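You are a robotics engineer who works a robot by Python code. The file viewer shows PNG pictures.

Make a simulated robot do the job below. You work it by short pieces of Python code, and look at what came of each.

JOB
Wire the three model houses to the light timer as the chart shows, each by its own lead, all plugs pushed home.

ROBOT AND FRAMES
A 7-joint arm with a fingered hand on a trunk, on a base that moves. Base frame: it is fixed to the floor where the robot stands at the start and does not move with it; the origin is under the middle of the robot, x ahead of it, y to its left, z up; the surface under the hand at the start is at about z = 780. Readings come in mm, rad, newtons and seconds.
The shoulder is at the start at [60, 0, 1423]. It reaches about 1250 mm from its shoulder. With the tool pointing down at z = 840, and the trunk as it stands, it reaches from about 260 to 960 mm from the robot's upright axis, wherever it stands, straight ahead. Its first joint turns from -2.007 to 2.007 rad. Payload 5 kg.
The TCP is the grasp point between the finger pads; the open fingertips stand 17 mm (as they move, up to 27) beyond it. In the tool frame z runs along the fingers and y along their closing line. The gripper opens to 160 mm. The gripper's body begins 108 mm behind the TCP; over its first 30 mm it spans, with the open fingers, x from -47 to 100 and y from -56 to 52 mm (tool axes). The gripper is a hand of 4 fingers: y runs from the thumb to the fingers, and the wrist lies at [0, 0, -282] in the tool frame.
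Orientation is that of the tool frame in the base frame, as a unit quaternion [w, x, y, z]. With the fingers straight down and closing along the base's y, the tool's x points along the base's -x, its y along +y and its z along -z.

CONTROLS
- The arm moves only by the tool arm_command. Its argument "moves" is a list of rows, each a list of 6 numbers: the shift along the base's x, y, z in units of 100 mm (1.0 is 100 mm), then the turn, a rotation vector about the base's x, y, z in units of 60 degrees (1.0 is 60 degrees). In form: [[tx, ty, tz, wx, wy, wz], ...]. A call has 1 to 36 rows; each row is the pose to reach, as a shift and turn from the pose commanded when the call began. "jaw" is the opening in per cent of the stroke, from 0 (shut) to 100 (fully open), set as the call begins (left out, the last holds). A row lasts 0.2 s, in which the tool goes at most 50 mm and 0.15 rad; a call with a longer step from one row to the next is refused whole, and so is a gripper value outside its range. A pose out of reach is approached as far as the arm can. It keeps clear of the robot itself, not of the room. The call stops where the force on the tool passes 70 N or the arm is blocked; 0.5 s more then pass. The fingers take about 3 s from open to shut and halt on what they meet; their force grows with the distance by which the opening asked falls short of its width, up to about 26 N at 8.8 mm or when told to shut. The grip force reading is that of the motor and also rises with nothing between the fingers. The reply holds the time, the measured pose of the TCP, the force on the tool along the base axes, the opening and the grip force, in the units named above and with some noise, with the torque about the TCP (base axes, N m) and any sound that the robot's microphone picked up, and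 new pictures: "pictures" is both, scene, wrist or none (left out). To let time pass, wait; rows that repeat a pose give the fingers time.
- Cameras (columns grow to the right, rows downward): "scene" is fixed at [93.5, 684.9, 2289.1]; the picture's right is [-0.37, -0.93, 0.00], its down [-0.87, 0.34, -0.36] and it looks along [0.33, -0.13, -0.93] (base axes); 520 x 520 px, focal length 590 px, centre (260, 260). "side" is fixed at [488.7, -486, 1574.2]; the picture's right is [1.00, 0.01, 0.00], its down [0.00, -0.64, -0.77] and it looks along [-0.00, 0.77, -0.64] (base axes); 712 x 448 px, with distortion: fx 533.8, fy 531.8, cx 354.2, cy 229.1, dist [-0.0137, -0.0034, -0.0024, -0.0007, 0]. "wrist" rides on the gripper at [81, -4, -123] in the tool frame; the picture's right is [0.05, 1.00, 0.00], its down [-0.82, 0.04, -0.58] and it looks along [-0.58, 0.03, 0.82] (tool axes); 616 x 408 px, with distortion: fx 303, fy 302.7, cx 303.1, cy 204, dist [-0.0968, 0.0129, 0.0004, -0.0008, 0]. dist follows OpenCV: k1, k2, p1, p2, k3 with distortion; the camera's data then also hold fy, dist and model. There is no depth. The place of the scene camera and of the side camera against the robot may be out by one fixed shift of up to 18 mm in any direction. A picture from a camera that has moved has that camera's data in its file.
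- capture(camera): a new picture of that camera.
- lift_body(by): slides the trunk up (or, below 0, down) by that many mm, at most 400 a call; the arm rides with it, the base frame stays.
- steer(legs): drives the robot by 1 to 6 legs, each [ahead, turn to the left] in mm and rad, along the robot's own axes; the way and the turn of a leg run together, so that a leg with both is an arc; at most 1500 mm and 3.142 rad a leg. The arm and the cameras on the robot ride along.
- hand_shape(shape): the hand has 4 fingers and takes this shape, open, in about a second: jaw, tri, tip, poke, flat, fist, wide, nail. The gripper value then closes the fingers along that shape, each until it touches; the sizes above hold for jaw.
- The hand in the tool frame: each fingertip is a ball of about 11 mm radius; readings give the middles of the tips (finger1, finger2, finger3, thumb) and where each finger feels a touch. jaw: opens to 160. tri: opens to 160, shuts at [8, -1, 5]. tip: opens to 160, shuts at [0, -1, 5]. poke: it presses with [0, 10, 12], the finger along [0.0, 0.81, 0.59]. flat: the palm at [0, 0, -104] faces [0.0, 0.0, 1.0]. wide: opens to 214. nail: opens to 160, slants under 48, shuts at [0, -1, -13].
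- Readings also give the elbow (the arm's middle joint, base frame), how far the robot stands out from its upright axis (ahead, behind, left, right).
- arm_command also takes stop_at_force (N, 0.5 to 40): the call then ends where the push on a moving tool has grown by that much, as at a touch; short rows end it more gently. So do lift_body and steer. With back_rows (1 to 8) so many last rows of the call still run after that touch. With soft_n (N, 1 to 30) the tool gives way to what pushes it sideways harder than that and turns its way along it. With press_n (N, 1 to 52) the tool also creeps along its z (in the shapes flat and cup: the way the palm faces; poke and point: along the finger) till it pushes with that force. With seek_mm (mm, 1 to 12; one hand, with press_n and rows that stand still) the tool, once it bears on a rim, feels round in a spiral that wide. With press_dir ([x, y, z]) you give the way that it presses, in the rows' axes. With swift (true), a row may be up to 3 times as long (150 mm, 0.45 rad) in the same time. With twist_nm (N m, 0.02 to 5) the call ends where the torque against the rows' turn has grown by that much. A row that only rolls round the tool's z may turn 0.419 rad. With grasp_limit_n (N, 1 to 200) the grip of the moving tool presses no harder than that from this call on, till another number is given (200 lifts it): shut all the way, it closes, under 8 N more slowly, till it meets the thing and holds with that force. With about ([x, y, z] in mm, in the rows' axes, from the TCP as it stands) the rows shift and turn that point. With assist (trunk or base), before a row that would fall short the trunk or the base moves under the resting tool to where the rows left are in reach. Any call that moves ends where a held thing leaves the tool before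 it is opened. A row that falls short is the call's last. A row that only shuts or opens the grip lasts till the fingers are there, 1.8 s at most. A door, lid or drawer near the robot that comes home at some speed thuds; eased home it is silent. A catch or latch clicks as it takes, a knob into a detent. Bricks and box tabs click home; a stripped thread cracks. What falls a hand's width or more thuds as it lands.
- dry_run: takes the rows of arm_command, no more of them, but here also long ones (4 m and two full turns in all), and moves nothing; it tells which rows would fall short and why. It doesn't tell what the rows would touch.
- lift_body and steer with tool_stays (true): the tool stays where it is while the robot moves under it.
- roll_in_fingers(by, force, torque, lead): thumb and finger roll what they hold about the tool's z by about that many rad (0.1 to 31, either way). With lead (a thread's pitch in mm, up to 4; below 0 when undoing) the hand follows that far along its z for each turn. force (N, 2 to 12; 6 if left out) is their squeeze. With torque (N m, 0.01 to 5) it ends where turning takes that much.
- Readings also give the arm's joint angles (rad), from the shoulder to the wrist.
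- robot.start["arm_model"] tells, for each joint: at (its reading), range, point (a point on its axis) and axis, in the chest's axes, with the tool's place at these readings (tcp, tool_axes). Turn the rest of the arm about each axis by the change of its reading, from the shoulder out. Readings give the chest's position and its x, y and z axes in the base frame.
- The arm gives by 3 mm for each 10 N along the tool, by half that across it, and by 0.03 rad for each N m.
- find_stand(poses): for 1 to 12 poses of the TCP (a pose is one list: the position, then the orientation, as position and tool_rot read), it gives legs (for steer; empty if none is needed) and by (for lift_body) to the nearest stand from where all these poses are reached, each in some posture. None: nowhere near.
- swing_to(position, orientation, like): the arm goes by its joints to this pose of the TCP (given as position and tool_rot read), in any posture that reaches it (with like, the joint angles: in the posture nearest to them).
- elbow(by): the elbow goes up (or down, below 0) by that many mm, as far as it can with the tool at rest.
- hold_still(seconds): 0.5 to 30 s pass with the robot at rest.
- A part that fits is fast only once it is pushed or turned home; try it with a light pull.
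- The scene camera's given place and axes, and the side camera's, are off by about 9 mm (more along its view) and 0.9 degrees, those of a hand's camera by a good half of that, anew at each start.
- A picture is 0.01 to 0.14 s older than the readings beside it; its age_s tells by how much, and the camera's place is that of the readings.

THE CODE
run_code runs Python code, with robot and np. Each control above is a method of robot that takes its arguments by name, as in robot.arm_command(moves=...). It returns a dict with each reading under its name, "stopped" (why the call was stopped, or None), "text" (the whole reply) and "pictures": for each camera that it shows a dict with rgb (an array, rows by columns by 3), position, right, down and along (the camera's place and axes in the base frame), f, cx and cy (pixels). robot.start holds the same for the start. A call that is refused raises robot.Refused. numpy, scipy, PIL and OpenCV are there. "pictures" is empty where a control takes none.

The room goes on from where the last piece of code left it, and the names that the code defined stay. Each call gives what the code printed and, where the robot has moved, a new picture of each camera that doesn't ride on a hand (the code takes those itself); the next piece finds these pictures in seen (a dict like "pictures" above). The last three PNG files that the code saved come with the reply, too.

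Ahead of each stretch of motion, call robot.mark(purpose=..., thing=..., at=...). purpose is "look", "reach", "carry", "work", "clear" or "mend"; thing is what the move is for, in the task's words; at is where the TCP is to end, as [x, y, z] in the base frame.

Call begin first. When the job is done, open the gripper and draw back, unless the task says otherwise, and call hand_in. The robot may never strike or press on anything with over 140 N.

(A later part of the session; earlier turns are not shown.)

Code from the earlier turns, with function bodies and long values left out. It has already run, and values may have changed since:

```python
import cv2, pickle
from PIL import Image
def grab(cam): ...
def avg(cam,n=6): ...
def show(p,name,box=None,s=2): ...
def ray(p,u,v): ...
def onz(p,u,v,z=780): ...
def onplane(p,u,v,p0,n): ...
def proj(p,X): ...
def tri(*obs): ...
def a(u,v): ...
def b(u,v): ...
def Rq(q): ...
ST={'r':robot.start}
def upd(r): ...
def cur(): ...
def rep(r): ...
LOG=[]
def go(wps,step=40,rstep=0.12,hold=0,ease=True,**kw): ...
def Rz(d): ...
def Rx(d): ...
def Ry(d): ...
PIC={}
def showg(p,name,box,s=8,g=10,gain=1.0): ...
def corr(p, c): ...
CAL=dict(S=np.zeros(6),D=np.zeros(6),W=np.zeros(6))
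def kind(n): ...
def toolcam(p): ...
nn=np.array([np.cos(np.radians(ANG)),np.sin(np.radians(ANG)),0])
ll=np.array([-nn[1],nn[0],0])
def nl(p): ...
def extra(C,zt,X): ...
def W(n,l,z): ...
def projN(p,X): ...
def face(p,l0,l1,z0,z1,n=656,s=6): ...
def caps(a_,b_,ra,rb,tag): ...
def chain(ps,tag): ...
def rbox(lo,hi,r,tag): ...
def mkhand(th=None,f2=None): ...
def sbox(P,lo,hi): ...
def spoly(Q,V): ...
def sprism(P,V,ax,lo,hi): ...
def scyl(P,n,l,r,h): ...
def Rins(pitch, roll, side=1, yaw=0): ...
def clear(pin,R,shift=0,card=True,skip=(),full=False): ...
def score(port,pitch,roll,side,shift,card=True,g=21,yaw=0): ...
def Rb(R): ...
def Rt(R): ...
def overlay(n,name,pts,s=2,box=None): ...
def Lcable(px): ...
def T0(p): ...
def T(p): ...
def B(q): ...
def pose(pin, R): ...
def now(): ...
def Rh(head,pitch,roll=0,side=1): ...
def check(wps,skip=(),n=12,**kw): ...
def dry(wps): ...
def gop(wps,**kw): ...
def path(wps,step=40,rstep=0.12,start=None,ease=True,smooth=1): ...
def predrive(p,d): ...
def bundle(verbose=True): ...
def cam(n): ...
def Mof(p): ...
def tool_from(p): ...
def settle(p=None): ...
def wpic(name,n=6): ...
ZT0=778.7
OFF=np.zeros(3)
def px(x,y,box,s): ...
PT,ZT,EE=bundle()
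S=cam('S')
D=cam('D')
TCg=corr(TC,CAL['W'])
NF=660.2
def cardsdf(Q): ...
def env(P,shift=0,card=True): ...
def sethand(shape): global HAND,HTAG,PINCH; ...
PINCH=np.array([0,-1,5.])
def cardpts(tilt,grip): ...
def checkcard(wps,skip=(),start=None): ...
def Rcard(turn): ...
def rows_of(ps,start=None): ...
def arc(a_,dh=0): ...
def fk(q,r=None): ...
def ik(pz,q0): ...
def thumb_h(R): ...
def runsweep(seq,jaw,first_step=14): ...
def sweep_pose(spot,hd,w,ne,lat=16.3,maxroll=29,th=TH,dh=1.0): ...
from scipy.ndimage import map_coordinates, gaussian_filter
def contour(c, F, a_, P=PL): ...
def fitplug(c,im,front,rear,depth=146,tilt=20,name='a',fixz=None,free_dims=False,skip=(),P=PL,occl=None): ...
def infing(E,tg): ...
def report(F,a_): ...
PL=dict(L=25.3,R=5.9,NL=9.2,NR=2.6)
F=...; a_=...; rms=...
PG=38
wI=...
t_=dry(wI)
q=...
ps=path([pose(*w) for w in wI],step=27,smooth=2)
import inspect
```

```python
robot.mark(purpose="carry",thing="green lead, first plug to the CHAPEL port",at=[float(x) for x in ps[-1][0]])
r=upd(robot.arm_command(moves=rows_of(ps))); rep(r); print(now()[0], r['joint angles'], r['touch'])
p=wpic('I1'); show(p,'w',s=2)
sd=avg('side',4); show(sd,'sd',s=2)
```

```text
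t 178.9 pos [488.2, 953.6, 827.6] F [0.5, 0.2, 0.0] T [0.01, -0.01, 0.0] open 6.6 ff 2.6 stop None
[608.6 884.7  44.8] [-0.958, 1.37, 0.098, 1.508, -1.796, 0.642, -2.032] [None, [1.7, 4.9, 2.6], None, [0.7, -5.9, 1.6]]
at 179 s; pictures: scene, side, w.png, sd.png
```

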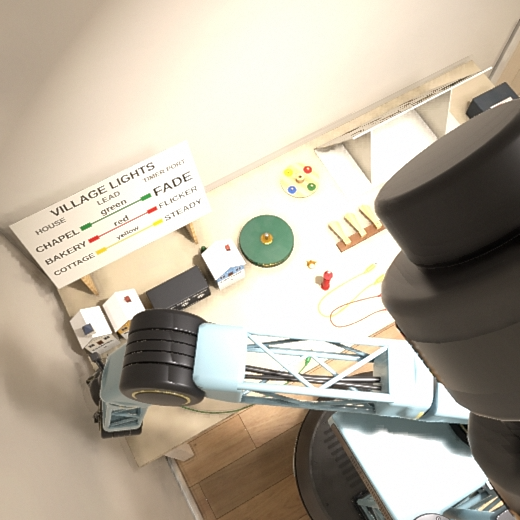

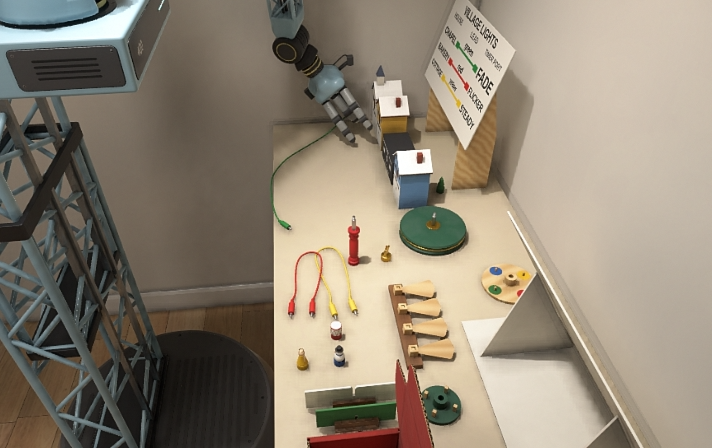

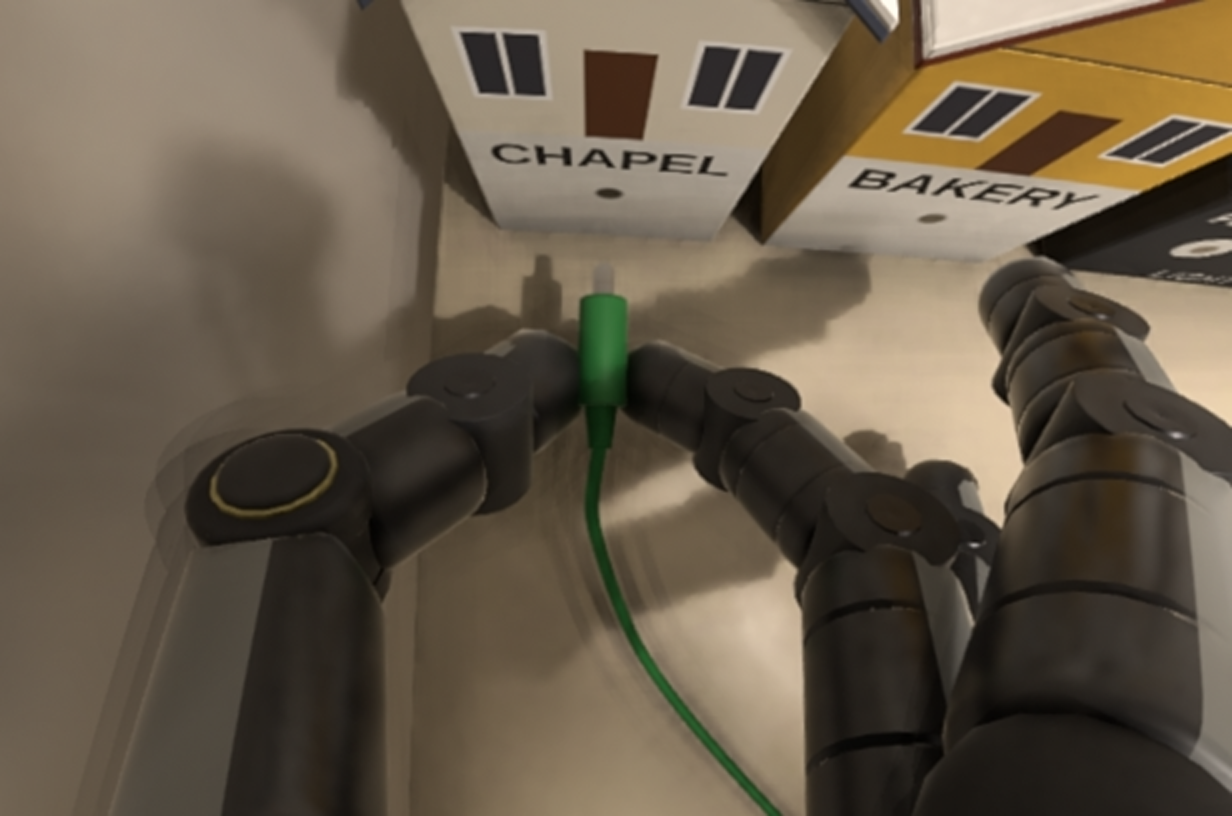

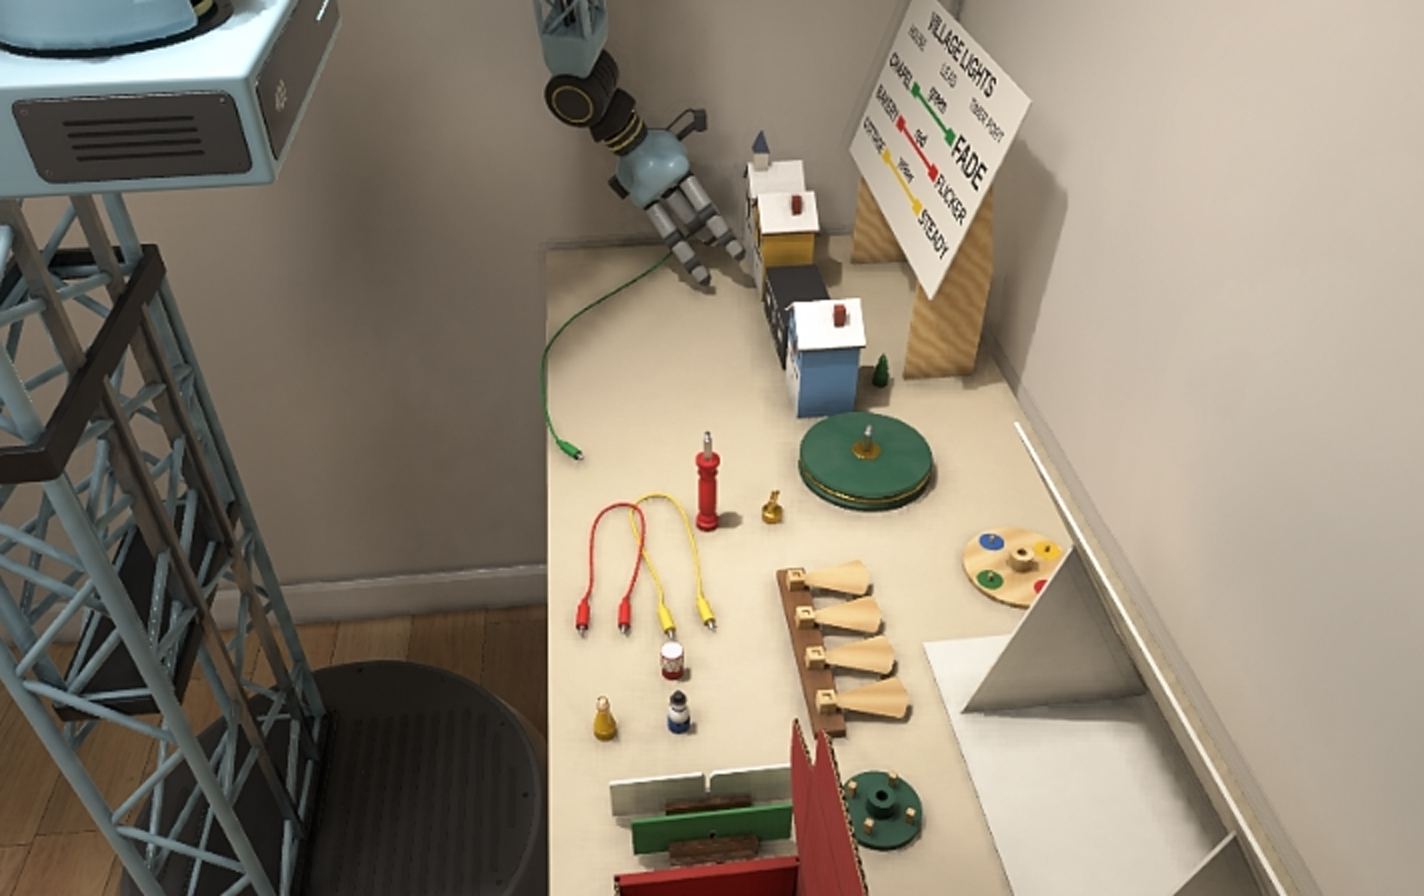

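```python
p=wpic('I1',8)
F,a_,dm,rms=fitplug(TCg,p['rgb'],(301.5,149),(301,201),depth=146,tilt=20,name='a',skip=('nose',),occl=infing); report(F,a_); print(rms)
showg(p,'b',(270,70,340,150),s=10,g=10)
c=cam('I1'); print(now())
print(T(onplane(c,304.3,96.5,B((NF,0,0)),nn)))
pp,R=cur(); print(T(pp+R.apply(F)), Rt(R).apply(a_))
print(ST['r']['fingertips'])
import inspect; print(CAL, EE.keys(), OFF)
```

```text
front [18.6 -1.2 12.7] g 18.8 axis off [ 4.7  0.1 -5.1] pitch 42.3 skew -1.2
0.350118419769931
(array([605.8, 885.1,  44.7]), Rotation.from_matrix(array([[ 0.8,  0. ,  0.6],
                            [-0. , -1. ,  0. ],
                            [ 0.6, -0. , -0.8]])))
[660.2 884.8  28.8]
[625.1 885.3  50.1] [ 1.   0.  -0.1]
[[30.1, 98.7, 3.0], [0.1, 12.8, 7.1], [-30.2, 98.1, 2.8], [0.3, -15.7, 3.9]]
{'S': array([-4.4, 13.9, -2.2, -0. , -0. ,  0. ]), 'D': array([ 4.9,  2.2, 23.7,  0. ,  0. , -0. ]), 'W': array([ 1.1, -0.6,  5.7,  0. ,  0. , -0. ])} dict_keys(['G1', 'L1', 'L2', 'L4']) [0. 0. 0.]
at 179 s; pictures: a.png, b.png
```

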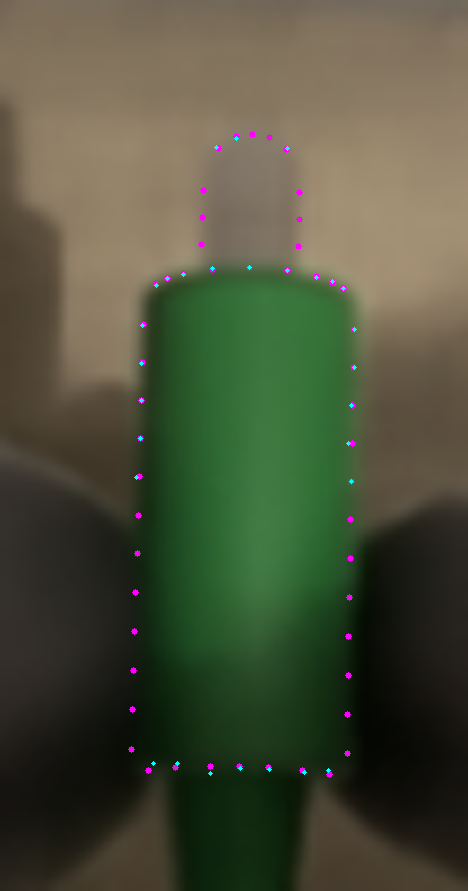

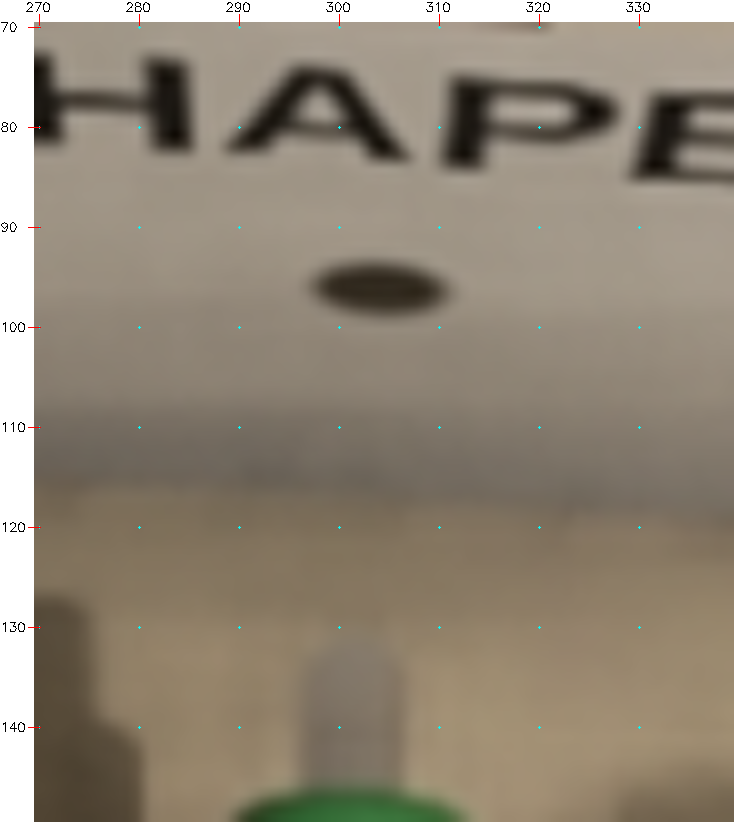

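```python
showg(p,'a',(235,60,395,135),s=7,g=10,gain=1.3)
r=robot.capture(camera='wrist'); print(r.keys()); print(r['text'][:600])
g=p['rgb'].astype(float)
def vedge(g,u,v0,v1,ch=None):
    col=gaussian_filter(g[:,u-2:u+3].mean(1),(0.6,0)); d=np.linalg.norm(np.gradient(col,axis=0),axis=1) if ch is None else np.abs(np.gradient(col@ch))
    j=v0+d[v0:v1].argmax(); a,b,c_=d[j-1:j+2]; return j+0.5*(a-c_)/(a-2*b+c_)
for u in range(255,356,10):
    v=vedge(g,u,112,124,np.array([1,0,-1.])); print(u,round(v,2),T(onz(c,u,v,ZT0)))
for u in range(390,500,15):
    v=vedge(g,u,118,134,np.array([1,0,-1.])); print(u,round(v,2),T(onz(c,u,v,ZT0)))
print(T(c['position']))
```

```text
dict_keys(['stopped', 'text', 'taken', 'pictures'])
taken
255 114.78 [658.2 915.6   0. ]
265 115.31 [658.2 909.1   0. ]
275 115.83 [658.2 902.7   0. ]
285 116.3 [658.2 896.2   0. ]
295 116.86 [658.2 889.8   0. ]
305 117.47 [658.1 883.3   0. ]
315 118.0 [658.2 876.8   0. ]
325 118.85 [658.  870.3   0. ]
335 119.11 [658.2 863.8   0. ]
345 119.92 [658.1 857.3   0. ]
355 120.17 [658.3 850.7   0. ]
390 123.18 [657.9 827.4   0. ]
405 103.82 [671.9 817.4   0. ]
420 129.12 [655.4 807.    0. ]
435 126.77 [657.8 796.6   0. ]
450 127.7 [658. 786.   0.]
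465 128.93 [658.  775.2   0. ]
480 130.38 [657.9 764.2   0. ]
495 128.96 [659.9 753.    0. ]
[592.5 886.9 191.1]
at 179 s; pictures: a.png
```

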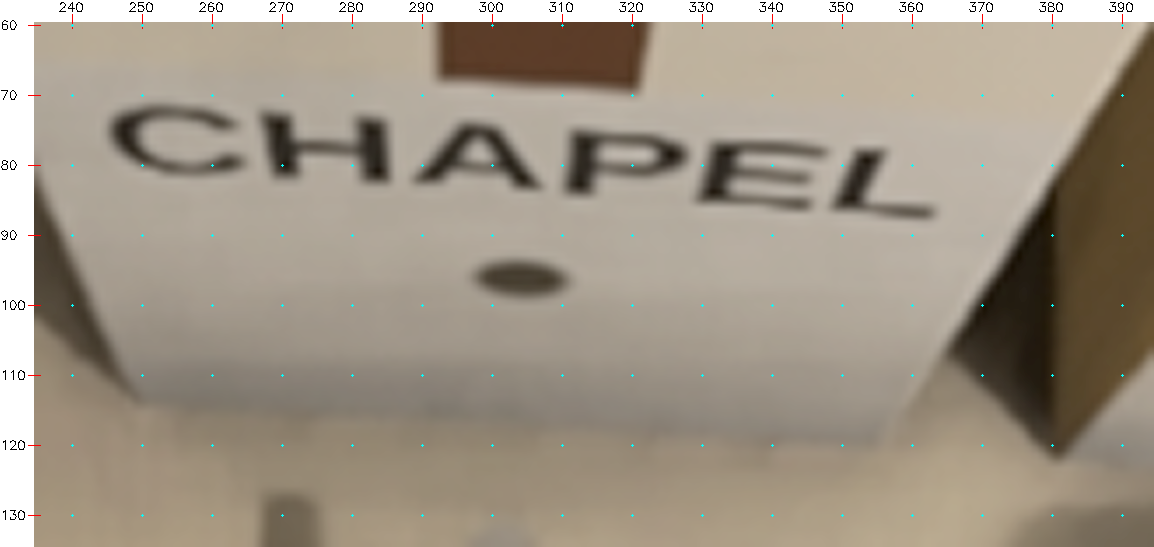

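```python
print(list(PIC.keys()))
ims=[PIC[k]['rgb'][120:230,265:340] for k in ['H4','H5','H6','I1'] if k in PIC]
showg(np.hstack(ims),'a',(0,0,75*len(ims),110),s=5,g=10,gain=1.3)
for r in LOG[-8:]: print(r['time'],r['touch'],r['opening'],r['finger_force'],r['fingertips'][1],r['fingertips'][3])
print(TCg)
```

```text
['L1', 'L2', 'S', 'D', 'W0', 'D0', 'L3', 'L4', 'G1', 'G2', 'G3', 'G4', 'G5', 'G6', 'G7', 'G8', 'G9', 'G10', 'G11', 'G12', 'G13', 'G14', 'G15', 'G16', 'C1', 'C2', 'C3', 'C4', 'H1', 'H2', 'H3', 'H4', 'H5', 'H6', 'I1']
78.3 [None, [0.8, 4.1, -4.4], None, [1.4, -6.9, -4.4]] 5.0 7.8 [-0.7, 11.7, -11.4] [0.2, -16.1, -13.9]
104.6 [None, [1.5, 3.5, -4.3], None, [3.1, -6.7, -3.0]] 4.4 7.9 [-0.3, 12.0, -12.0] [0.2, -16.1, -13.9]
108.1 [None, [3.0, 4.0, -5.2], None, [2.8, -6.6, -3.0]] 4.3 8.1 [0.0, 11.4, -12.4] [0.2, -16.1, -13.9]
Traceback (most recent call last):
  File "code73", line 4, in <module>
    for r in LOG[-8:]: print(r['time'],r['touch'],r['opening'],r['finger_force'],r['fingertips'][1],r['fingertips'][3])
                                       ~^^^^^^^^^
KeyError: 'touch'
at 179 s; pictures: a.png
```

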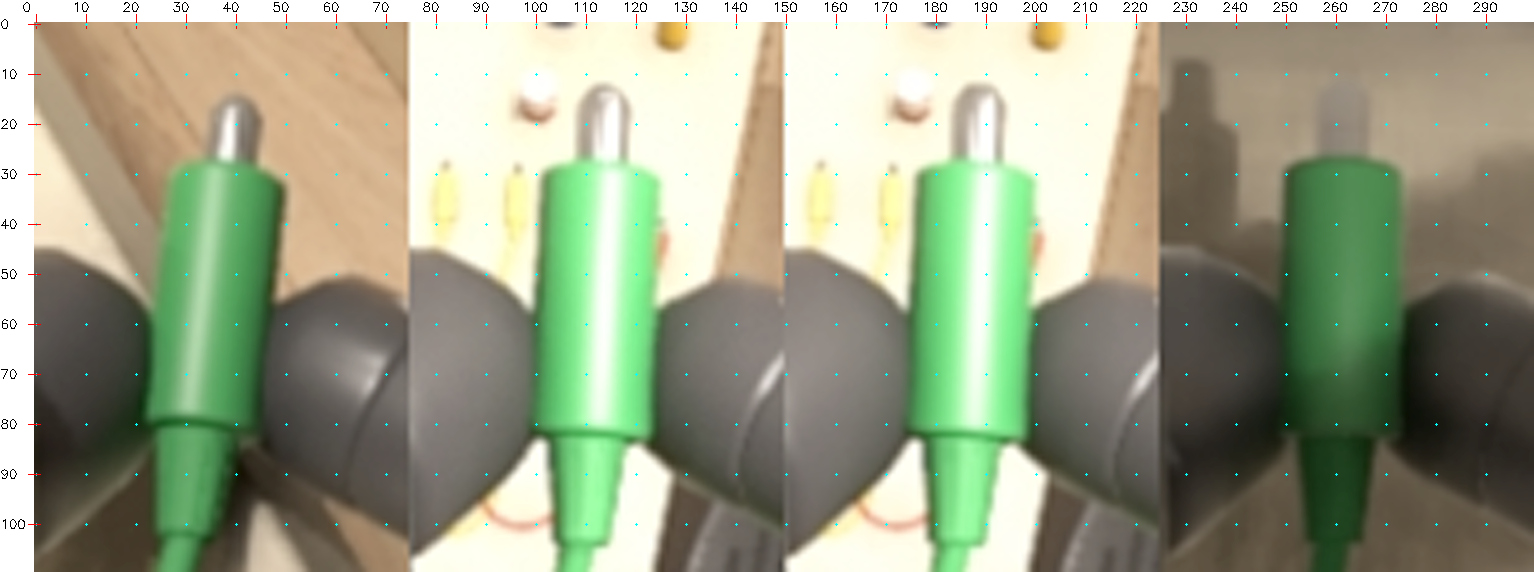

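```python
tt=[]
for i in range(3):
    r=robot.hold_still(seconds=0.5); print(r['touch'],r['opening'],r['finger_force'],r['fingertips'][1],r['fingertips'][3],r['position'],r.get('mean force')); tt.append((np.array(r['touch'][1])+r['touch'][3])/2)
print(np.mean(tt,0))
src=inspect.getsource(fitplug).replace("def fitplug(c,im,front,rear,","def fitplug2(c,im,front,rear,thru,sig=1.0,").replace("len(E)+7","len(E)+10").replace("return np.r_[e,","return np.r_[e,np.cross(y[:3]-thru,y[3:6])/sig,")
exec(src)
for thru in [PINCH,np.mean(tt,0)]:
  for nm in ['H6','I1']:
    F,a_,dm,rms=fitplug2(TCg,PIC[nm]['rgb'],(301.5,149),(301,201),thru,sig=0.05,name='',skip=('nose',),occl=infing); print(nm,end=' '); report(F,a_); print(dm,rms)
```

```text
[None, [2.3, 6.2, 3.3], None, [2.1, -6.3, 2.3]] 8.0 3.1 [0.2, 14.8, 6.5] [0.3, -15.7, 3.9] [488.0, 953.6, 827.8] [-0.21, -0.18, 0.03]
[None, [2.4, 6.0, 2.4], None, [2.3, -6.2, 2.2]] 8.1 3.3 [0.2, 14.8, 6.5] [0.3, -15.7, 3.9] [488.0, 953.6, 827.7] [0.04, -0.23, -0.19]
[None, [2.0, 6.2, 3.1], None, [2.3, -6.1, 2.0]] 8.1 3.7 [0.2, 14.8, 6.5] [0.3, -15.7, 3.9] [488.0, 953.6, 827.7] [0.01, 0.4, -0.3]
[ 2.2 -0.   2.5]
H6 front [16.2 -0.2 17.6] g 20.4 axis off [-0.  0. -0.] pitch 37.5 skew 1.9
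[25.3  5.9  9.2  2.6] 0.7812874864573308
I1 front [14.9 -0.9 20.1] g 21.1 axis off [-0.  0.  0.] pitch 44.9 skew -0.1
[25.3  5.9  9.2  2.6] 0.28976123194247594
H6 front [16.8 -0.3 15.5] g 19.4 axis off [ 2.3  0.9 -2.6] pitch 41.7 skew -0.8
[25.3  5.9  9.2  2.6] 0.8959732302354777
I1 front [16.1 -1.2 17.1] g 19.7 axis off [ 2.5  0.8 -2.3] pitch 46.3 skew -3.3
[25.3  5.9  9.2  2.6] 0.5521939241880794
at 180 s; pictures: scene, side
```

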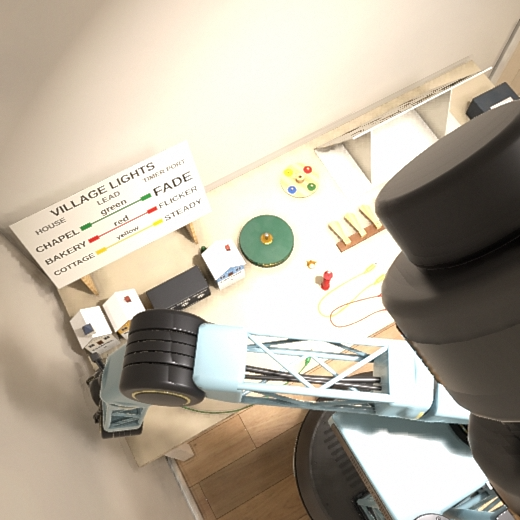

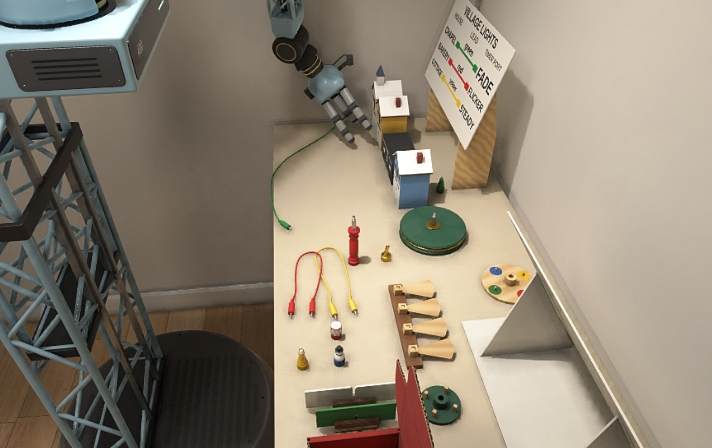

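```python
p=wpic('I1',16); c=cam('I1')
im=p['rgb'].astype(float); crop=im[115:235,245:330]; crop=np.clip((crop-20)*1.9,0,255).astype(np.uint8); tmp=p['rgb'].copy(); tmp[115:235,245:330]=crop
showg(tmp,'a',(245,115,330,235),s=9,g=10)
G_=im.mean(2)
def hedges(G_,v,u0,u1,mid):
    row=gaussian_filter(G_[v-1:v+2].mean(0),0.5); d=np.gradient(row); out=[]
    for a0,a1,sg in((u0,mid,-1),(mid,u1,1)):
        j=a0+(sg*d[a0:a1]).argmax(); a,b,c_=d[j-1:j+2]; out.append(j+0.5*(a-c_)/(a-2*b+c_))
    return out
for v in list(range(130,139,2))+list(range(143,166,3)):
    e=hedges(G_,v,256,286,271); print(v,np.round(e,2),round(np.mean(e),2),T(onz(c,np.mean(e),v,ZT0)).round(2).tolist())
```

```text
130 [267.2 275.6] 271.39 [648.54, 904.62, 0.0]
132 [267.1 275.8] 271.42 [647.23, 904.53, 0.0]
134 [266.9 275.9] 271.41 [645.91, 904.46, 0.0]
136 [266.4 275.9] 271.15 [644.59, 904.55, 0.0]
138 [261.1 276.2] 268.62 [643.2, 906.1, 0.0]
143 [260.8 280.4] 270.61 [640.0, 904.64, 0.0]
146 [260.7 280.7] 270.67 [638.05, 904.49, 0.0]
149 [260.6 280.7] 270.64 [636.1, 904.4, 0.0]
152 [260.5 280.6] 270.53 [634.15, 904.36, 0.0]
155 [260.4 280.3] 270.35 [632.21, 904.37, 0.0]
158 [260.6 280.2] 270.4 [630.27, 904.23, 0.0]
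161 [266.1 279.6] 272.84 [628.41, 902.57, 0.0]
164 [264.9 278. ] 271.47 [626.44, 903.33, 0.0]
at 180 s; pictures: a.png
```

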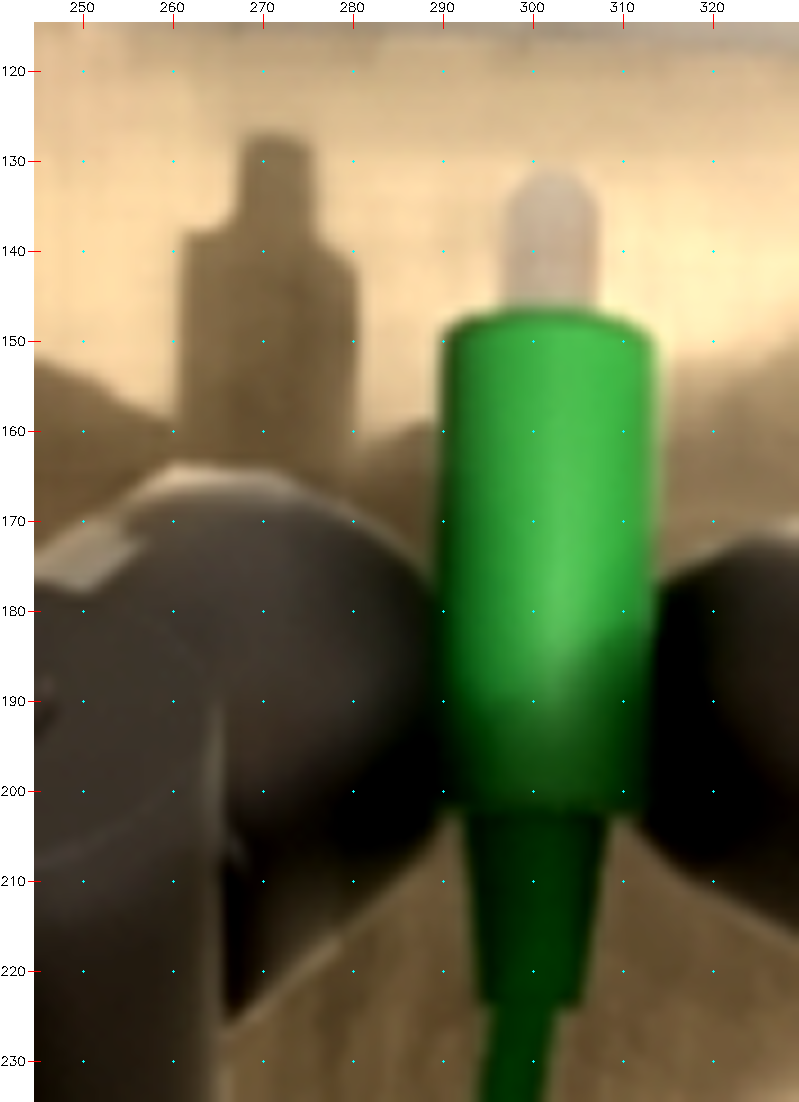

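```python
def midline(p,vs,u0,u1,ch=np.array([-1,1.,0])):
    g=p['rgb'].astype(float); out=[]
    for v in vs:
        row=gaussian_filter(g[v-1:v+2].mean(0),(0.5,0)); d=np.linalg.norm(np.gradient(row,axis=0),axis=1); mid=(u0+u1)//2; e=[]
        for a0,a1 in((u0,mid-8),(mid+8,u1)):
            j=a0+d[a0:a1].argmax(); a,b,c_=d[j-1:j+2]; e.append(j+0.5*(a-c_)/(a-2*b+c_))
        out.append((v,np.mean(e),e[1]-e[0]))
    return np.array(out)
m=midline(p,range(152,176,3),286,318); print(m.round(2).tolist())
print(hedges(-im[...,2],140,294,311,302), hedges(-im[...,1],220,290,311,300), hedges(im[...,0],215,290,311,300), hedges(im[...,0],207,290,313,300))
pp,R=cur()
con=pp+R.apply([2.2,0,2.5]); print('contact',T(con), proj(c,con))
for uf,ur in[(301.8,301.0),(301.9,300.6)]:
    o,d1=ray(c,uf,150); o,d2=ray(c,ur,200); n1=np.cross(d1,d2); n1/=np.linalg.norm(n1); con2=con-((con-o)@n1)*n1
    s1,s2=B((648,904.62,0)),B((630,904.27,0)); n2=np.cross(s1-con2,s2-con2); ax=np.cross(n1,n2); ax/=np.linalg.norm(ax); ax*=np.sign(ax@nn)
    print(T(con2),'heading',np.degrees(np.arctan2(ax@ll,ax@nn)),'elev',np.degrees(np.arcsin(ax[2])))
```

```text
[[152.0, 301.52, 23.63], [155.0, 301.43, 23.69], [158.0, 301.36, 23.56], [161.0, 301.35, 23.32], [164.0, 301.29, 23.43], [167.0, 301.12, 23.73], [170.0, 301.02, 23.95], [173.0, 300.99, 24.14]]
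[np.float64(300.18988630292506), np.float64(304.6415075360464)] [np.float64(296.97337943992954), np.float64(303.2795690464607)] [np.float64(293.22217313005484), np.float64(306.60469866737895)] [np.float64(292.52830130961723), np.float64(307.862491477238)]
contact [605.7 884.2  48.3] [301.7 191. ]
[605.7 884.5  48.3] heading 1.776663050589095 elev -1.6548185182014306
[605.7 884.6  48.2] heading 1.238068425677961 elev -0.3123857504523848
at 180 s; pictures: none, as the robot has not moved
```

```python
for r in LOG:
    if 'fingertips' in r: print(r['time'],r['shape'],r['opening'],r['finger_force'],r['fingertips'][0],r['fingertips'][1],r['fingertips'][3])
for hd in (0,-3,-5,-7,-9):
    for pt,ro in ((38,0),(38,-5),(48,0),(55,0),(55,-5)):
        R=Rh(hd,pt,ro); pin=np.array([640,887.7,34.5]); f1=R.apply(np.array([30.1,98.7,3])-[2.2,0,2.5]); f3=R.apply(np.array([-30.1,98.7,3])-[2.2,0,2.5])
        print(hd,pt,ro,'f1 front',round(f1[0]+11,1),'f3 low',round(34.5+f3[2]-11,1),[x for x in clear(pin,R,card=False,full=True)[:4]])
```

```text
3.8 nail 27.5 0.9 [29.2, 124.6, -13.3] [-0.5, 21.8, -12.4] [0.3, -26.5, -13.8]
6.5 nail 26.0 0.0 [30.9, 125.1, -15.9] [-0.3, 23.1, -10.9] [-0.2, -26.5, -13.9]
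8.0 nail 26.0 0.0 [30.9, 125.1, -15.9] [-0.3, 23.1, -10.9] [-0.2, -26.5, -13.9]
11.7 nail 26.0 0.1 [29.9, 123.6, -14.6] [-0.3, 23.1, -10.9] [-0.2, -26.5, -13.9]
50.4 tip 21.8 0.2 [29.7, 124.9, -14.7] [0.2, 19.5, 5.8] [0.1, -23.1, 4.7]
51.9 tip 21.8 0.1 [29.7, 124.9, -14.7] [0.2, 19.5, 5.8] [0.1, -23.1, 4.7]
59.1 tip 47.8 0.2 [30.1, 124.7, -15.0] [0.4, 34.5, 5.5] [0.2, -37.1, 4.6]
78.3 nail 5.0 7.8 [30.1, 103.5, 1.5] [-0.7, 11.7, -11.4] [0.2, -16.1, -13.9]
104.6 nail 4.4 7.9 [30.1, 103.5, 1.5] [-0.3, 12.0, -12.0] [0.2, -16.1, -13.9]
108.1 nail 4.3 8.1 [30.1, 103.5, 1.5] [0.0, 11.4, -12.4] [0.2, -16.1, -13.9]
111.3 nail 15.9 0.0 [30.0, 123.1, -13.2] [0.6, 19.7, -10.9] [-0.3, -21.7, -13.9]
113.8 nail 15.9 0.0 [30.0, 123.1, -13.2] [0.6, 19.7, -10.9] [-0.3, -21.7, -13.9]
121.8 jaw 0.0 26.1 [30.8, 8.8, 6.4] [0.5, 8.7, 5.9] [-0.5, -11.1, 3.5]
146.2 tip 21.4 0.1 [30.0, 122.4, -13.2] [-0.1, 20.8, 5.5] [0.7, -23.8, 3.1]
153.4 tip 16.5 0.1 [30.1, 124.6, -15.1] [0.7, 19.4, 5.5] [-0.4, -21.2, 4.0]
0 38 0 f1 front 33.3 f3 low 3.2 [(-10.9, 'bak', 'curl'), (7.1, 'cha', 'thumb'), (8.2, 'wall', 'thumb'), (9.5, 'table', 'curl')]
0 38 -5 f1 front 33.3 f3 low -5.3 [(-10.9, 'bak', 'curl'), (0.2, 'table', 'curl'), (7.1, 'cha', 'thumb'), (10.5, 'steeple', 'cam')]
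0 48 0 f1 front 30.0 f3 low -0.8 [(-6.6, 'bak', 'curl'), (5.0, 'table', 'curl'), (7.2, 'cha', 'thumb'), (8.2, 'wall', 'thumb')]
0 55 0 f1 front 27.4 f3 low -3.2 [(-3.3, 'bak', 'curl'), (2.2, 'table', 'curl'), (7.3, 'cha', 'thumb'), (8.2, 'wall', 'thumb')]
0 55 -5 f1 front 27.4 f3 low -11.7 [(-7.1, 'table', 'curl'), (-3.3, 'bak', 'curl'), (7.3, 'cha', 'thumb'), (11.3, 'wall', 'thumb')]
-3 38 0 f1 front 28.1 f3 low 3.2 [(-5.3, 'bak', 'curl'), (6.2, 'cha', 'thumb'), (6.4, 'wall', 'thumb'), (9.5, 'table', 'curl')]
-3 38 -5 f1 front 28.0 f3 low -5.3 [(-5.2, 'bak', 'curl'), (0.2, 'table', 'curl'), (6.2, 'cha', 'thumb'), (10.6, 'wall', 'thumb')]
-3 48 0 f1 front 24.8 f3 low -0.8 [(-1.0, 'bak', 'curl'), (5.0, 'table', 'curl'), (6.0, 'wall', 'thumb'), (6.3, 'cha', 'thumb')]
-3 55 0 f1 front 22.2 f3 low -3.2 [(2.2, 'table', 'curl'), (2.3, 'bak', 'curl'), (5.8, 'wall', 'thumb'), (6.3, 'cha', 'thumb')]
-3 55 -5 f1 front 22.1 f3 low -11.7 [(-7.1, 'table', 'curl'), (2.4, 'bak', 'curl'), (6.3, 'cha', 'thumb'), (8.9, 'wall', 'thumb')]
-5 38 0 f1 front 24.6 f3 low 3.2 [(-1.5, 'bak', 'curl'), (3.8, 'wall', 'wrist'), (5.6, 'cha', 'thumb'), (9.5, 'table', 'curl')]
-5 38 -5 f1 front 24.5 f3 low -5.3 [(-1.3, 'bak', 'curl'), (0.2, 'table', 'curl'), (5.6, 'cha', 'thumb'), (9.5, 'wall', 'thumb')]
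-5 48 0 f1 front 21.4 f3 low -0.8 [(0.6, 'wall', 'wrist'), (2.8, 'bak', 'curl'), (5.0, 'table', 'curl'), (5.6, 'cha', 'thumb')]
-5 55 0 f1 front 18.7 f3 low -3.2 [(-1.3, 'wall', 'wrist'), (2.2, 'table', 'curl'), (5.7, 'cha', 'thumb'), (6.1, 'bak', 'curl')]
-5 55 -5 f1 front 18.6 f3 low -11.7 [(-7.1, 'table', 'curl'), (5.7, 'cha', 'thumb'), (6.3, 'bak', 'curl'), (7.3, 'wall', 'thumb')]
-7 38 0 f1 front 21.1 f3 low 3.2 [(-2.4, 'wall', 'wrist'), (2.4, 'bak', 'curl'), (4.9, 'cha', 'thumb'), (9.5, 'table', 'curl')]
-7 38 -5 f1 front 21.0 f3 low -5.3 [(0.2, 'table', 'curl'), (2.6, 'bak', 'curl'), (4.9, 'cha', 'thumb'), (8.4, 'wall', 'thumb')]
-7 48 0 f1 front 17.9 f3 low -0.8 [(-6.8, 'wall', 'wrist'), (5.0, 'cha', 'thumb'), (5.0, 'table', 'curl'), (6.6, 'bak', 'curl')]
-7 55 0 f1 front 15.3 f3 low -3.2 [(-9.5, 'wall', 'wrist'), (2.2, 'table', 'curl'), (5.1, 'cha', 'thumb'), (9.9, 'bak', 'curl')]
-7 55 -5 f1 front 15.1 f3 low -11.7 [(-7.1, 'table', 'curl'), (4.8, 'wall', 'wrist'), (5.1, 'cha', 'thumb'), (10.2, 'bak', 'curl')]
-9 38 0 f1 front 17.6 f3 low 3.2 [(-8.5, 'wall', 'wrist'), (4.3, 'cha', 'thumb'), (6.2, 'bak', 'curl'), (9.5, 'table', 'curl')]
-9 38 -5 f1 front 17.4 f3 low -5.3 [(0.2, 'table', 'curl'), (4.3, 'cha', 'thumb'), (6.4, 'bak', 'curl'), (7.4, 'wall', 'thumb')]
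-9 48 0 f1 front 14.4 f3 low -0.8 [(-14.2, 'wall', 'wrist'), (4.4, 'cha', 'thumb'), (5.0, 'table', 'curl'), (10.4, 'bak', 'curl')]
-9 55 0 f1 front 11.8 f3 low -3.2 [(-17.6, 'wall', 'wrist'), (2.2, 'table', 'curl'), (4.4, 'cha', 'thumb'), (13.7, 'bak', 'curl')]
-9 55 -5 f1 front 11.5 f3 low -11.7 [(-7.1, 'table', 'curl'), (-3.4, 'wall', 'wrist'), (4.5, 'cha', 'thumb'), (14.0, 'bak', 'curl')]
at 180 s; pictures: none, as the robot has not moved
```

```python
def dirv(hd,el): hd,el=np.radians([hd,el]); return np.cos(el)*(np.cos(hd)*nn+np.sin(hd)*ll)+np.sin(el)*np.array([0,0,1.])
def along_axis(c,u,v,P0,ax,r):
    up=np.cross(ax,np.cross(c['position']-P0,ax)); up/=np.linalg.norm(up); X=onplane(c,u,v,P0+r*up,up); return (X-P0)@ax
ax=dirv(1.5,-1); P0=B((605.7,884.55,48.25))
g_=along_axis(c,301.6,146.7,P0,ax,5.9); t_=along_axis(c,302,131,P0,ax,2.5); b_=along_axis(c,300.3,202.3,P0,ax,5.9); print(g_,t_,b_)
pp,R=cur(); HELD=dict(con=R.inv().apply(P0-pp),ax=R.inv().apply(ax),g=g_,t=t_); HELD['tip']=HELD['con']+HELD['ax']*t_; print(HELD)
def tippose(tip,R):  # table-frame tip position & hand rotation -> (pinch,R)
    return (np.array(tip,float)-R.apply(HELD['tip']-PINCH),R)
def tipnow():
    pin,R=now(); return pin+R.apply(HELD['tip']-PINCH)
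HOLE=np.array([658.2,884.8,33.7])
R5=Rh(-4.8,38.5,0); w=[tippose(HOLE+[-3.5,0.2,0],R5)]; print(w[0][0],check(w), R5.apply(HELD['ax']))
robot.mark(purpose="carry",thing="green lead, first plug to the CHAPEL port",at=[float(x) for x in pose(*w[0])[0]])
r=gop(w,step=5,rstep=0.03,stop_at_force=4); print(r['fingertips'],r['touch'])
p=wpic('I2',10); c=cam('I2'); print(tipnow()); show(p,'w',s=2); showg(p,'a',(265,100,340,215),s=9,g=10,gain=1.4)
```

```text
19.80867865581908 28.323498283403055 -5.868565221352445
{'con': array([ 2.2, -0.3,  2.5]), 'ax': array([ 0.8, -0. ,  0.6]), 'g': np.float64(19.80867865581908), 't': np.float64(28.323498283403055), 'tip': array([24.3, -1. , 20.3])}
[626.4 887.3  30.4] ((4.7, 'wall', 'wrist'), [626.0, 887.0, 30.0]) [ 1.  -0.1 -0. ]
t 182.3 pos [505.7, 959.7, 813.4] F [0.0, -0.1, 0.2] T [0.03, -0.01, -0.03] open 8.1 ff 3.4 stop None
  pinch [626.8 888.3  30.6]
[[29.8, 108.7, -2.1], [0.2, 14.8, 6.5], [-30.4, 107.9, -2.9], [0.3, -15.7, 3.9]] [None, [2.4, 6.4, 3.7], None, [1.7, -6.2, 1.7]]
[654.5 885.5  32.9]
at 182 s; pictures: scene, side, w.png, a.png
```

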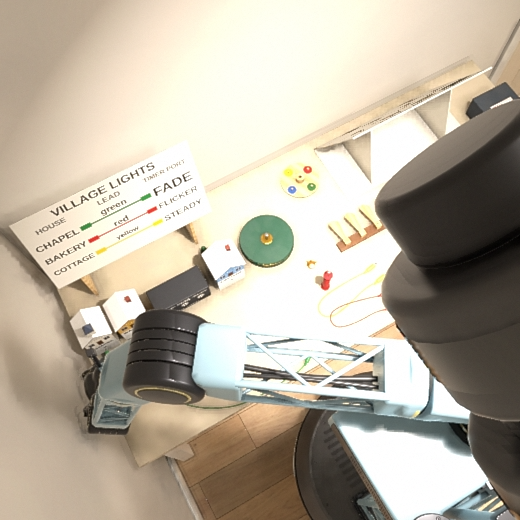

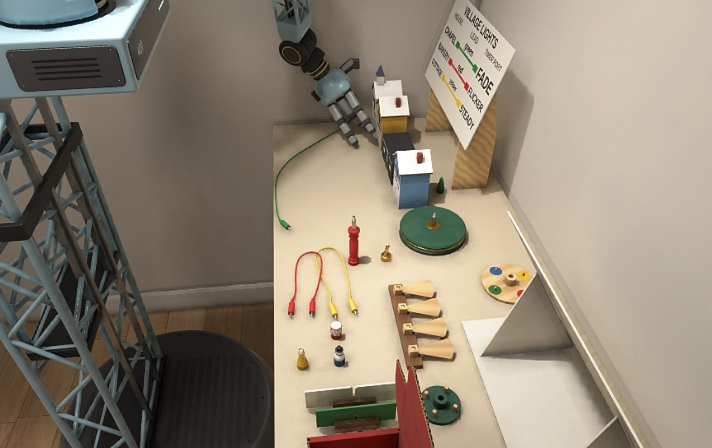

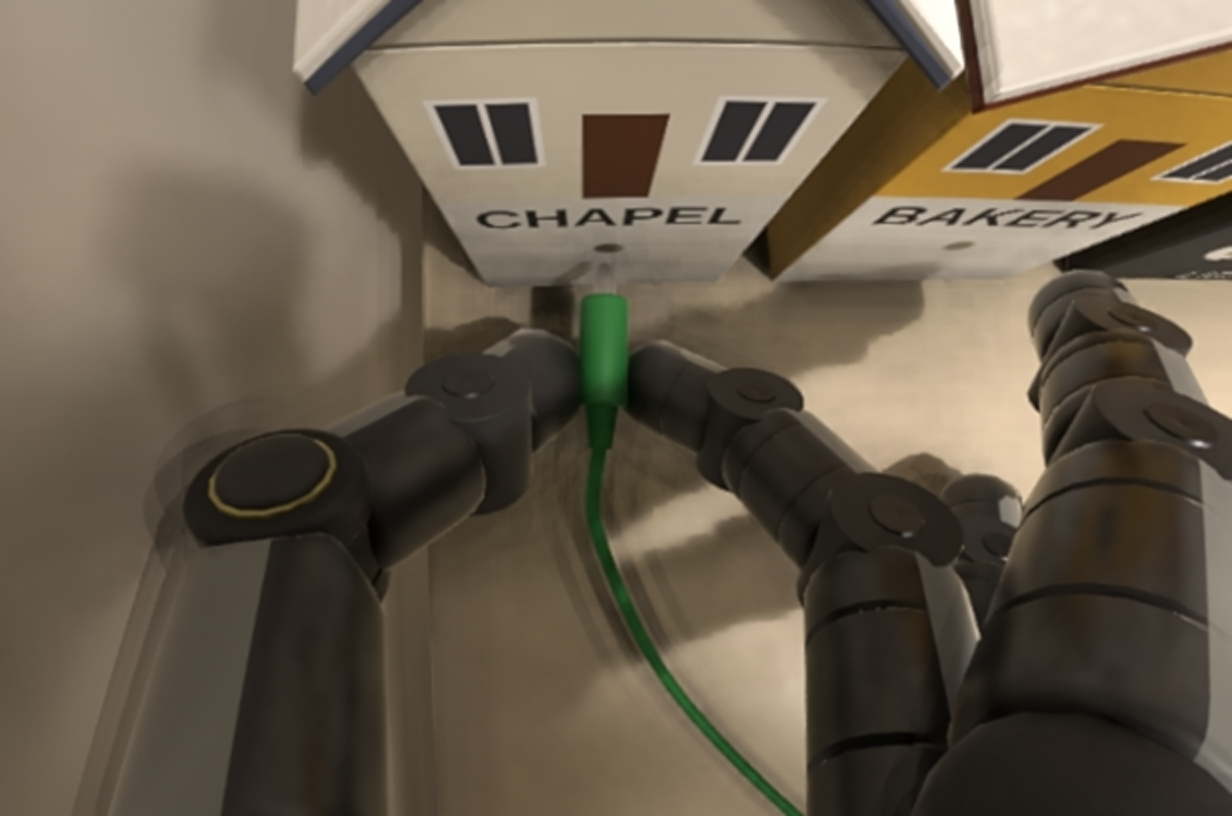

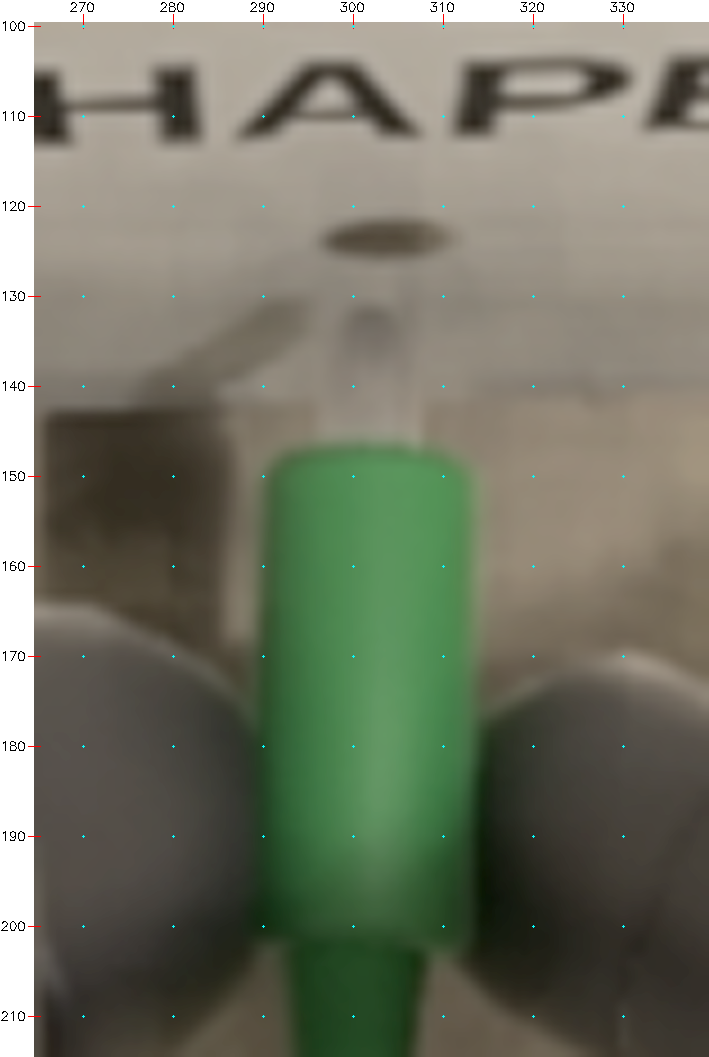

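```python
def holefit(p,u,v,ru=11,rv=7):
    g=p['rgb'].astype(float).mean(2); u0,v0=int(round(u)),int(round(v)); w=g[v0-rv:v0+rv+1,u0-ru:u0+ru+1]; bg=np.median(np.r_[w[0],w[-1],w[:,0],w[:,-1]]); lo=np.percentile(w,3)
    m=np.clip((bg-w)/(bg-lo),0,1); m[m<0.25]=0; Y,X=np.mgrid[v0-rv:v0+rv+1,u0-ru:u0+ru+1]; s=m.sum(); cu,cv=(m*X).sum()/s,(m*Y).sum()/s
    return cu,cv,4*np.sqrt((m*(X-cu)**2).sum()/s),4*np.sqrt((m*(Y-cv)**2).sum()/s)
h1=holefit(PIC['I1'],304,96); h2=holefit(PIC['I2'],304,123.5,10,4); print(h1,h2)
X,e=tri((cam('I1'),*h1[:2]),(cam('I2'),*h2[:2])); print('tri',T(X),e)
g=p['rgb'].astype(float); ns=[]
for u in list(range(316,356,8))+list(range(395,480,20)):
    v=vedge(g,u,136,146,np.array([1,0,-1.])); q=T(onz(c,u,v,ZT0)); print(u,round(v,2),q); ns.append(q[0])
for nf in (np.median(ns[:5]),658.2): print(nf,T(onplane(c,*h2[:2],B((nf,0,0)),nn)))
print('tip',tipnow(),proj(c,B(tipnow())))
# light direction from I1: pin tip vs its shadow
c1=cam('I1'); tp1=PIC['I1']['tcp']+PIC['I1']['R'].apply(HELD['tip']); sh1=onz(c1,271.5,127,ZT0); Ld=(sh1-tp1); Ld/=-Ld[2]; print('light',T(sh1)-T(tp1))
tp=B(tipnow()); nf=np.median(ns[:5]); lam=(nf-T(tp)[0])/(Ld@nn); print('pred shadow',T(tp+lam*Ld),proj(c,tp+lam*Ld), 'seen',T(onplane(c,293.5,131.5,B((nf,0,0)),nn)))
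```

```text
(np.float64(304.3116758898681), np.float64(95.70800027328004), np.float64(12.78766462523084), np.float64(5.304629305998458)) (np.float64(303.33942422822633), np.float64(123.81945962829923), np.float64(14.07383914687482), np.float64(4.719406525374235))
tri [658.6 884.9  33.6] [0.1, 0.1]
316 141.61 [658.5 876.    0. ]
324 141.4 [658.5 871.2   0. ]
332 140.91 [658.7 866.4   0. ]
340 140.86 [658.6 861.6   0. ]
348 140.55 [658.7 856.8   0. ]
395 140.09 [658.5 827.9   0. ]
415 134.02 [662.1 815.    0. ]
435 133.72 [662.2 802.    0. ]
455 123.17 [668.9 788.1   0. ]
475 139.32 [658.5 775.5   0. ]
658.6386690074243 [658.6 884.9  33.5]
658.2 [658.2 884.9  34.8]
tip [654.5 885.5  32.9] [302.2 132.6]
light [ 16.5  19.4 -47.8]
pred shadow [658.6 890.4  20.9] [291.7 131.8] seen [658.6 889.5  21.3]
at 182 s; pictures: none, as the robot has not moved
```

```python
def shadow_overlay(c,p,tp,ax,nf,box=(270,115,320,150),k=18,name='a'):
    x0,y0,x1,y1=box; crop=p['rgb'][y0:y1,x0:x1].astype(float); lo,hi=np.percentile(crop,[8,99]); crop=np.clip((crop-lo)/(hi-lo)*255,0,255).astype(np.uint8)
    v=cv2.resize(crop,None,fx=k,fy=k,interpolation=cv2.INTER_CUBIC); s1=np.cross(ax,[0,0,1.]); s1/=np.linalg.norm(s1); s2=np.cross(s1,ax)
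    def px_(X): u=proj(c,X); return int((u[0]-x0+.5)*k),int((u[1]-y0+.5)*k)
    for t in (0,-3,-6):
        for an in np.linspace(0,2*np.pi,24):
            X=tp+t*ax+2.5*(np.cos(an)*s1+np.sin(an)*s2); lam=(nf-T(X)[0])/(Ld@nn); Y=X+lam*Ld
            if T(Y)[2]>0: cv2.circle(v,px_(Y),2,(255,0,0),-1)
            if t==0: cv2.circle(v,px_(X),2,(0,255,255),-1)
    Image.fromarray(v).save(name+'.png')
shadow_overlay(c,p,tp,cur()[1].apply(HELD['ax']),658.6)
```

```text
at 182 s; pictures: a.png
```

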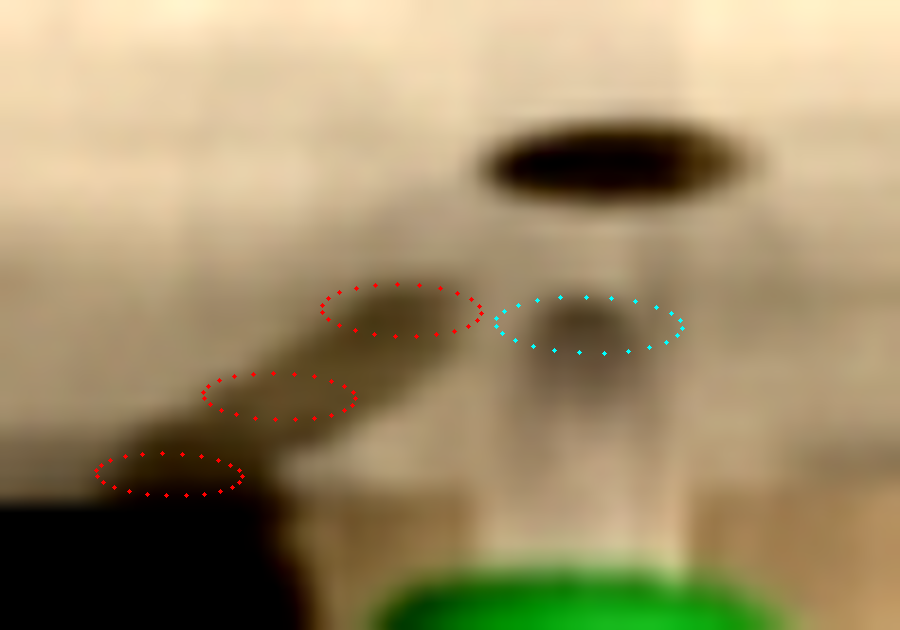

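```python
HOLE=np.array([658.6,884.9,33.5]); pin0,R0=now(); t0_=tipnow()
def shifts(ds,**kw):
    rows=[list(map(float,np.r_[(d[0]*nn+d[1]*ll+np.array([0,0,d[2]]))/100,0,0,0])) for d in ds]
    r=upd(robot.arm_command(moves=rows,**kw)); rep(r); Fn=np.array(r.get('mean force') or r['wrist_force']); print('  F(n,l,h)',np.array([Fn@nn,Fn@ll,Fn[2]]),r.get('sound'),r.get('touch'),r['fingertips'][0]); LOG.append(r); return r
d=HOLE-t0_; print(d)
robot.mark(purpose="work",thing="push the green plug home in the CHAPEL port",at=[float(x) for x in cur()[0]+13*nn])
ds=[(1.5,d[1],d[2])]+[(x,d[1],d[2]) for x in np.arange(3,13.6,1.5)]
r=shifts(ds,stop_at_force=6); print(r['text'][:700])
p=wpic('I3',10); c=cam('I3'); print(tipnow()); show(p,'w',s=2); showg(p,'a',(265,110,340,225),s=9,g=10,gain=1.4)
```

```text
[ 4.1 -0.6  0.6]
t 184.9 pos [519.0, 961.4, 813.7] F [-0.1, -0.5, -0.4] T [0.04, -0.02, 0.0] open 5.3 ff 0.0 stop stopped in row 9: the held thing left the tool; the commanded pose is now the measured one
  F(n,l,h) [-0.2 -0.5 -0.4] None None [30.5, 124.0, -13.5]
time: 184.9
position: [519.0, 961.4, 813.7]
tool_rot: [-0.004, 0.944, 0.022, 0.328]
wrist_force: [-0.1, -0.5, -0.4]
torque: [0.04, -0.02, 0.0]
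opening: 5.3
finger_force: 0.0
shape: tip
fingertips: [[30.5, 124.0, -13.5], [0.7, 13.3, 5.8], [-29.9, 123.9, -15.5], [0.5, -14.6, 4.3]]
joint angles: [-0.932, 1.428, 0.108, 1.379, -1.653, 0.67, -2.154]
elbow: [292.6, 763.6, 1455.0]
joints allow a turn about the tool's z of: [5.585, -0.698]
trunk travel left (down, up): [-779.0, 211.0]
robot x, y, heading: [-1.3, 313.1, 0.136]
stands out: [630.0, 310.0, 655.0, 350.0]
chest position: [0.4, 314.4, 1423.1]
chest axes: [[0.9902, 0.1396, -0.0001], [-0.1396, 0.9902, -0.0004], [0.0, 0.0004, 1.0]]
stopped in 
[667.6 884.7  33.7]
at 185 s; pictures: scene, side, w.png, a.png
```

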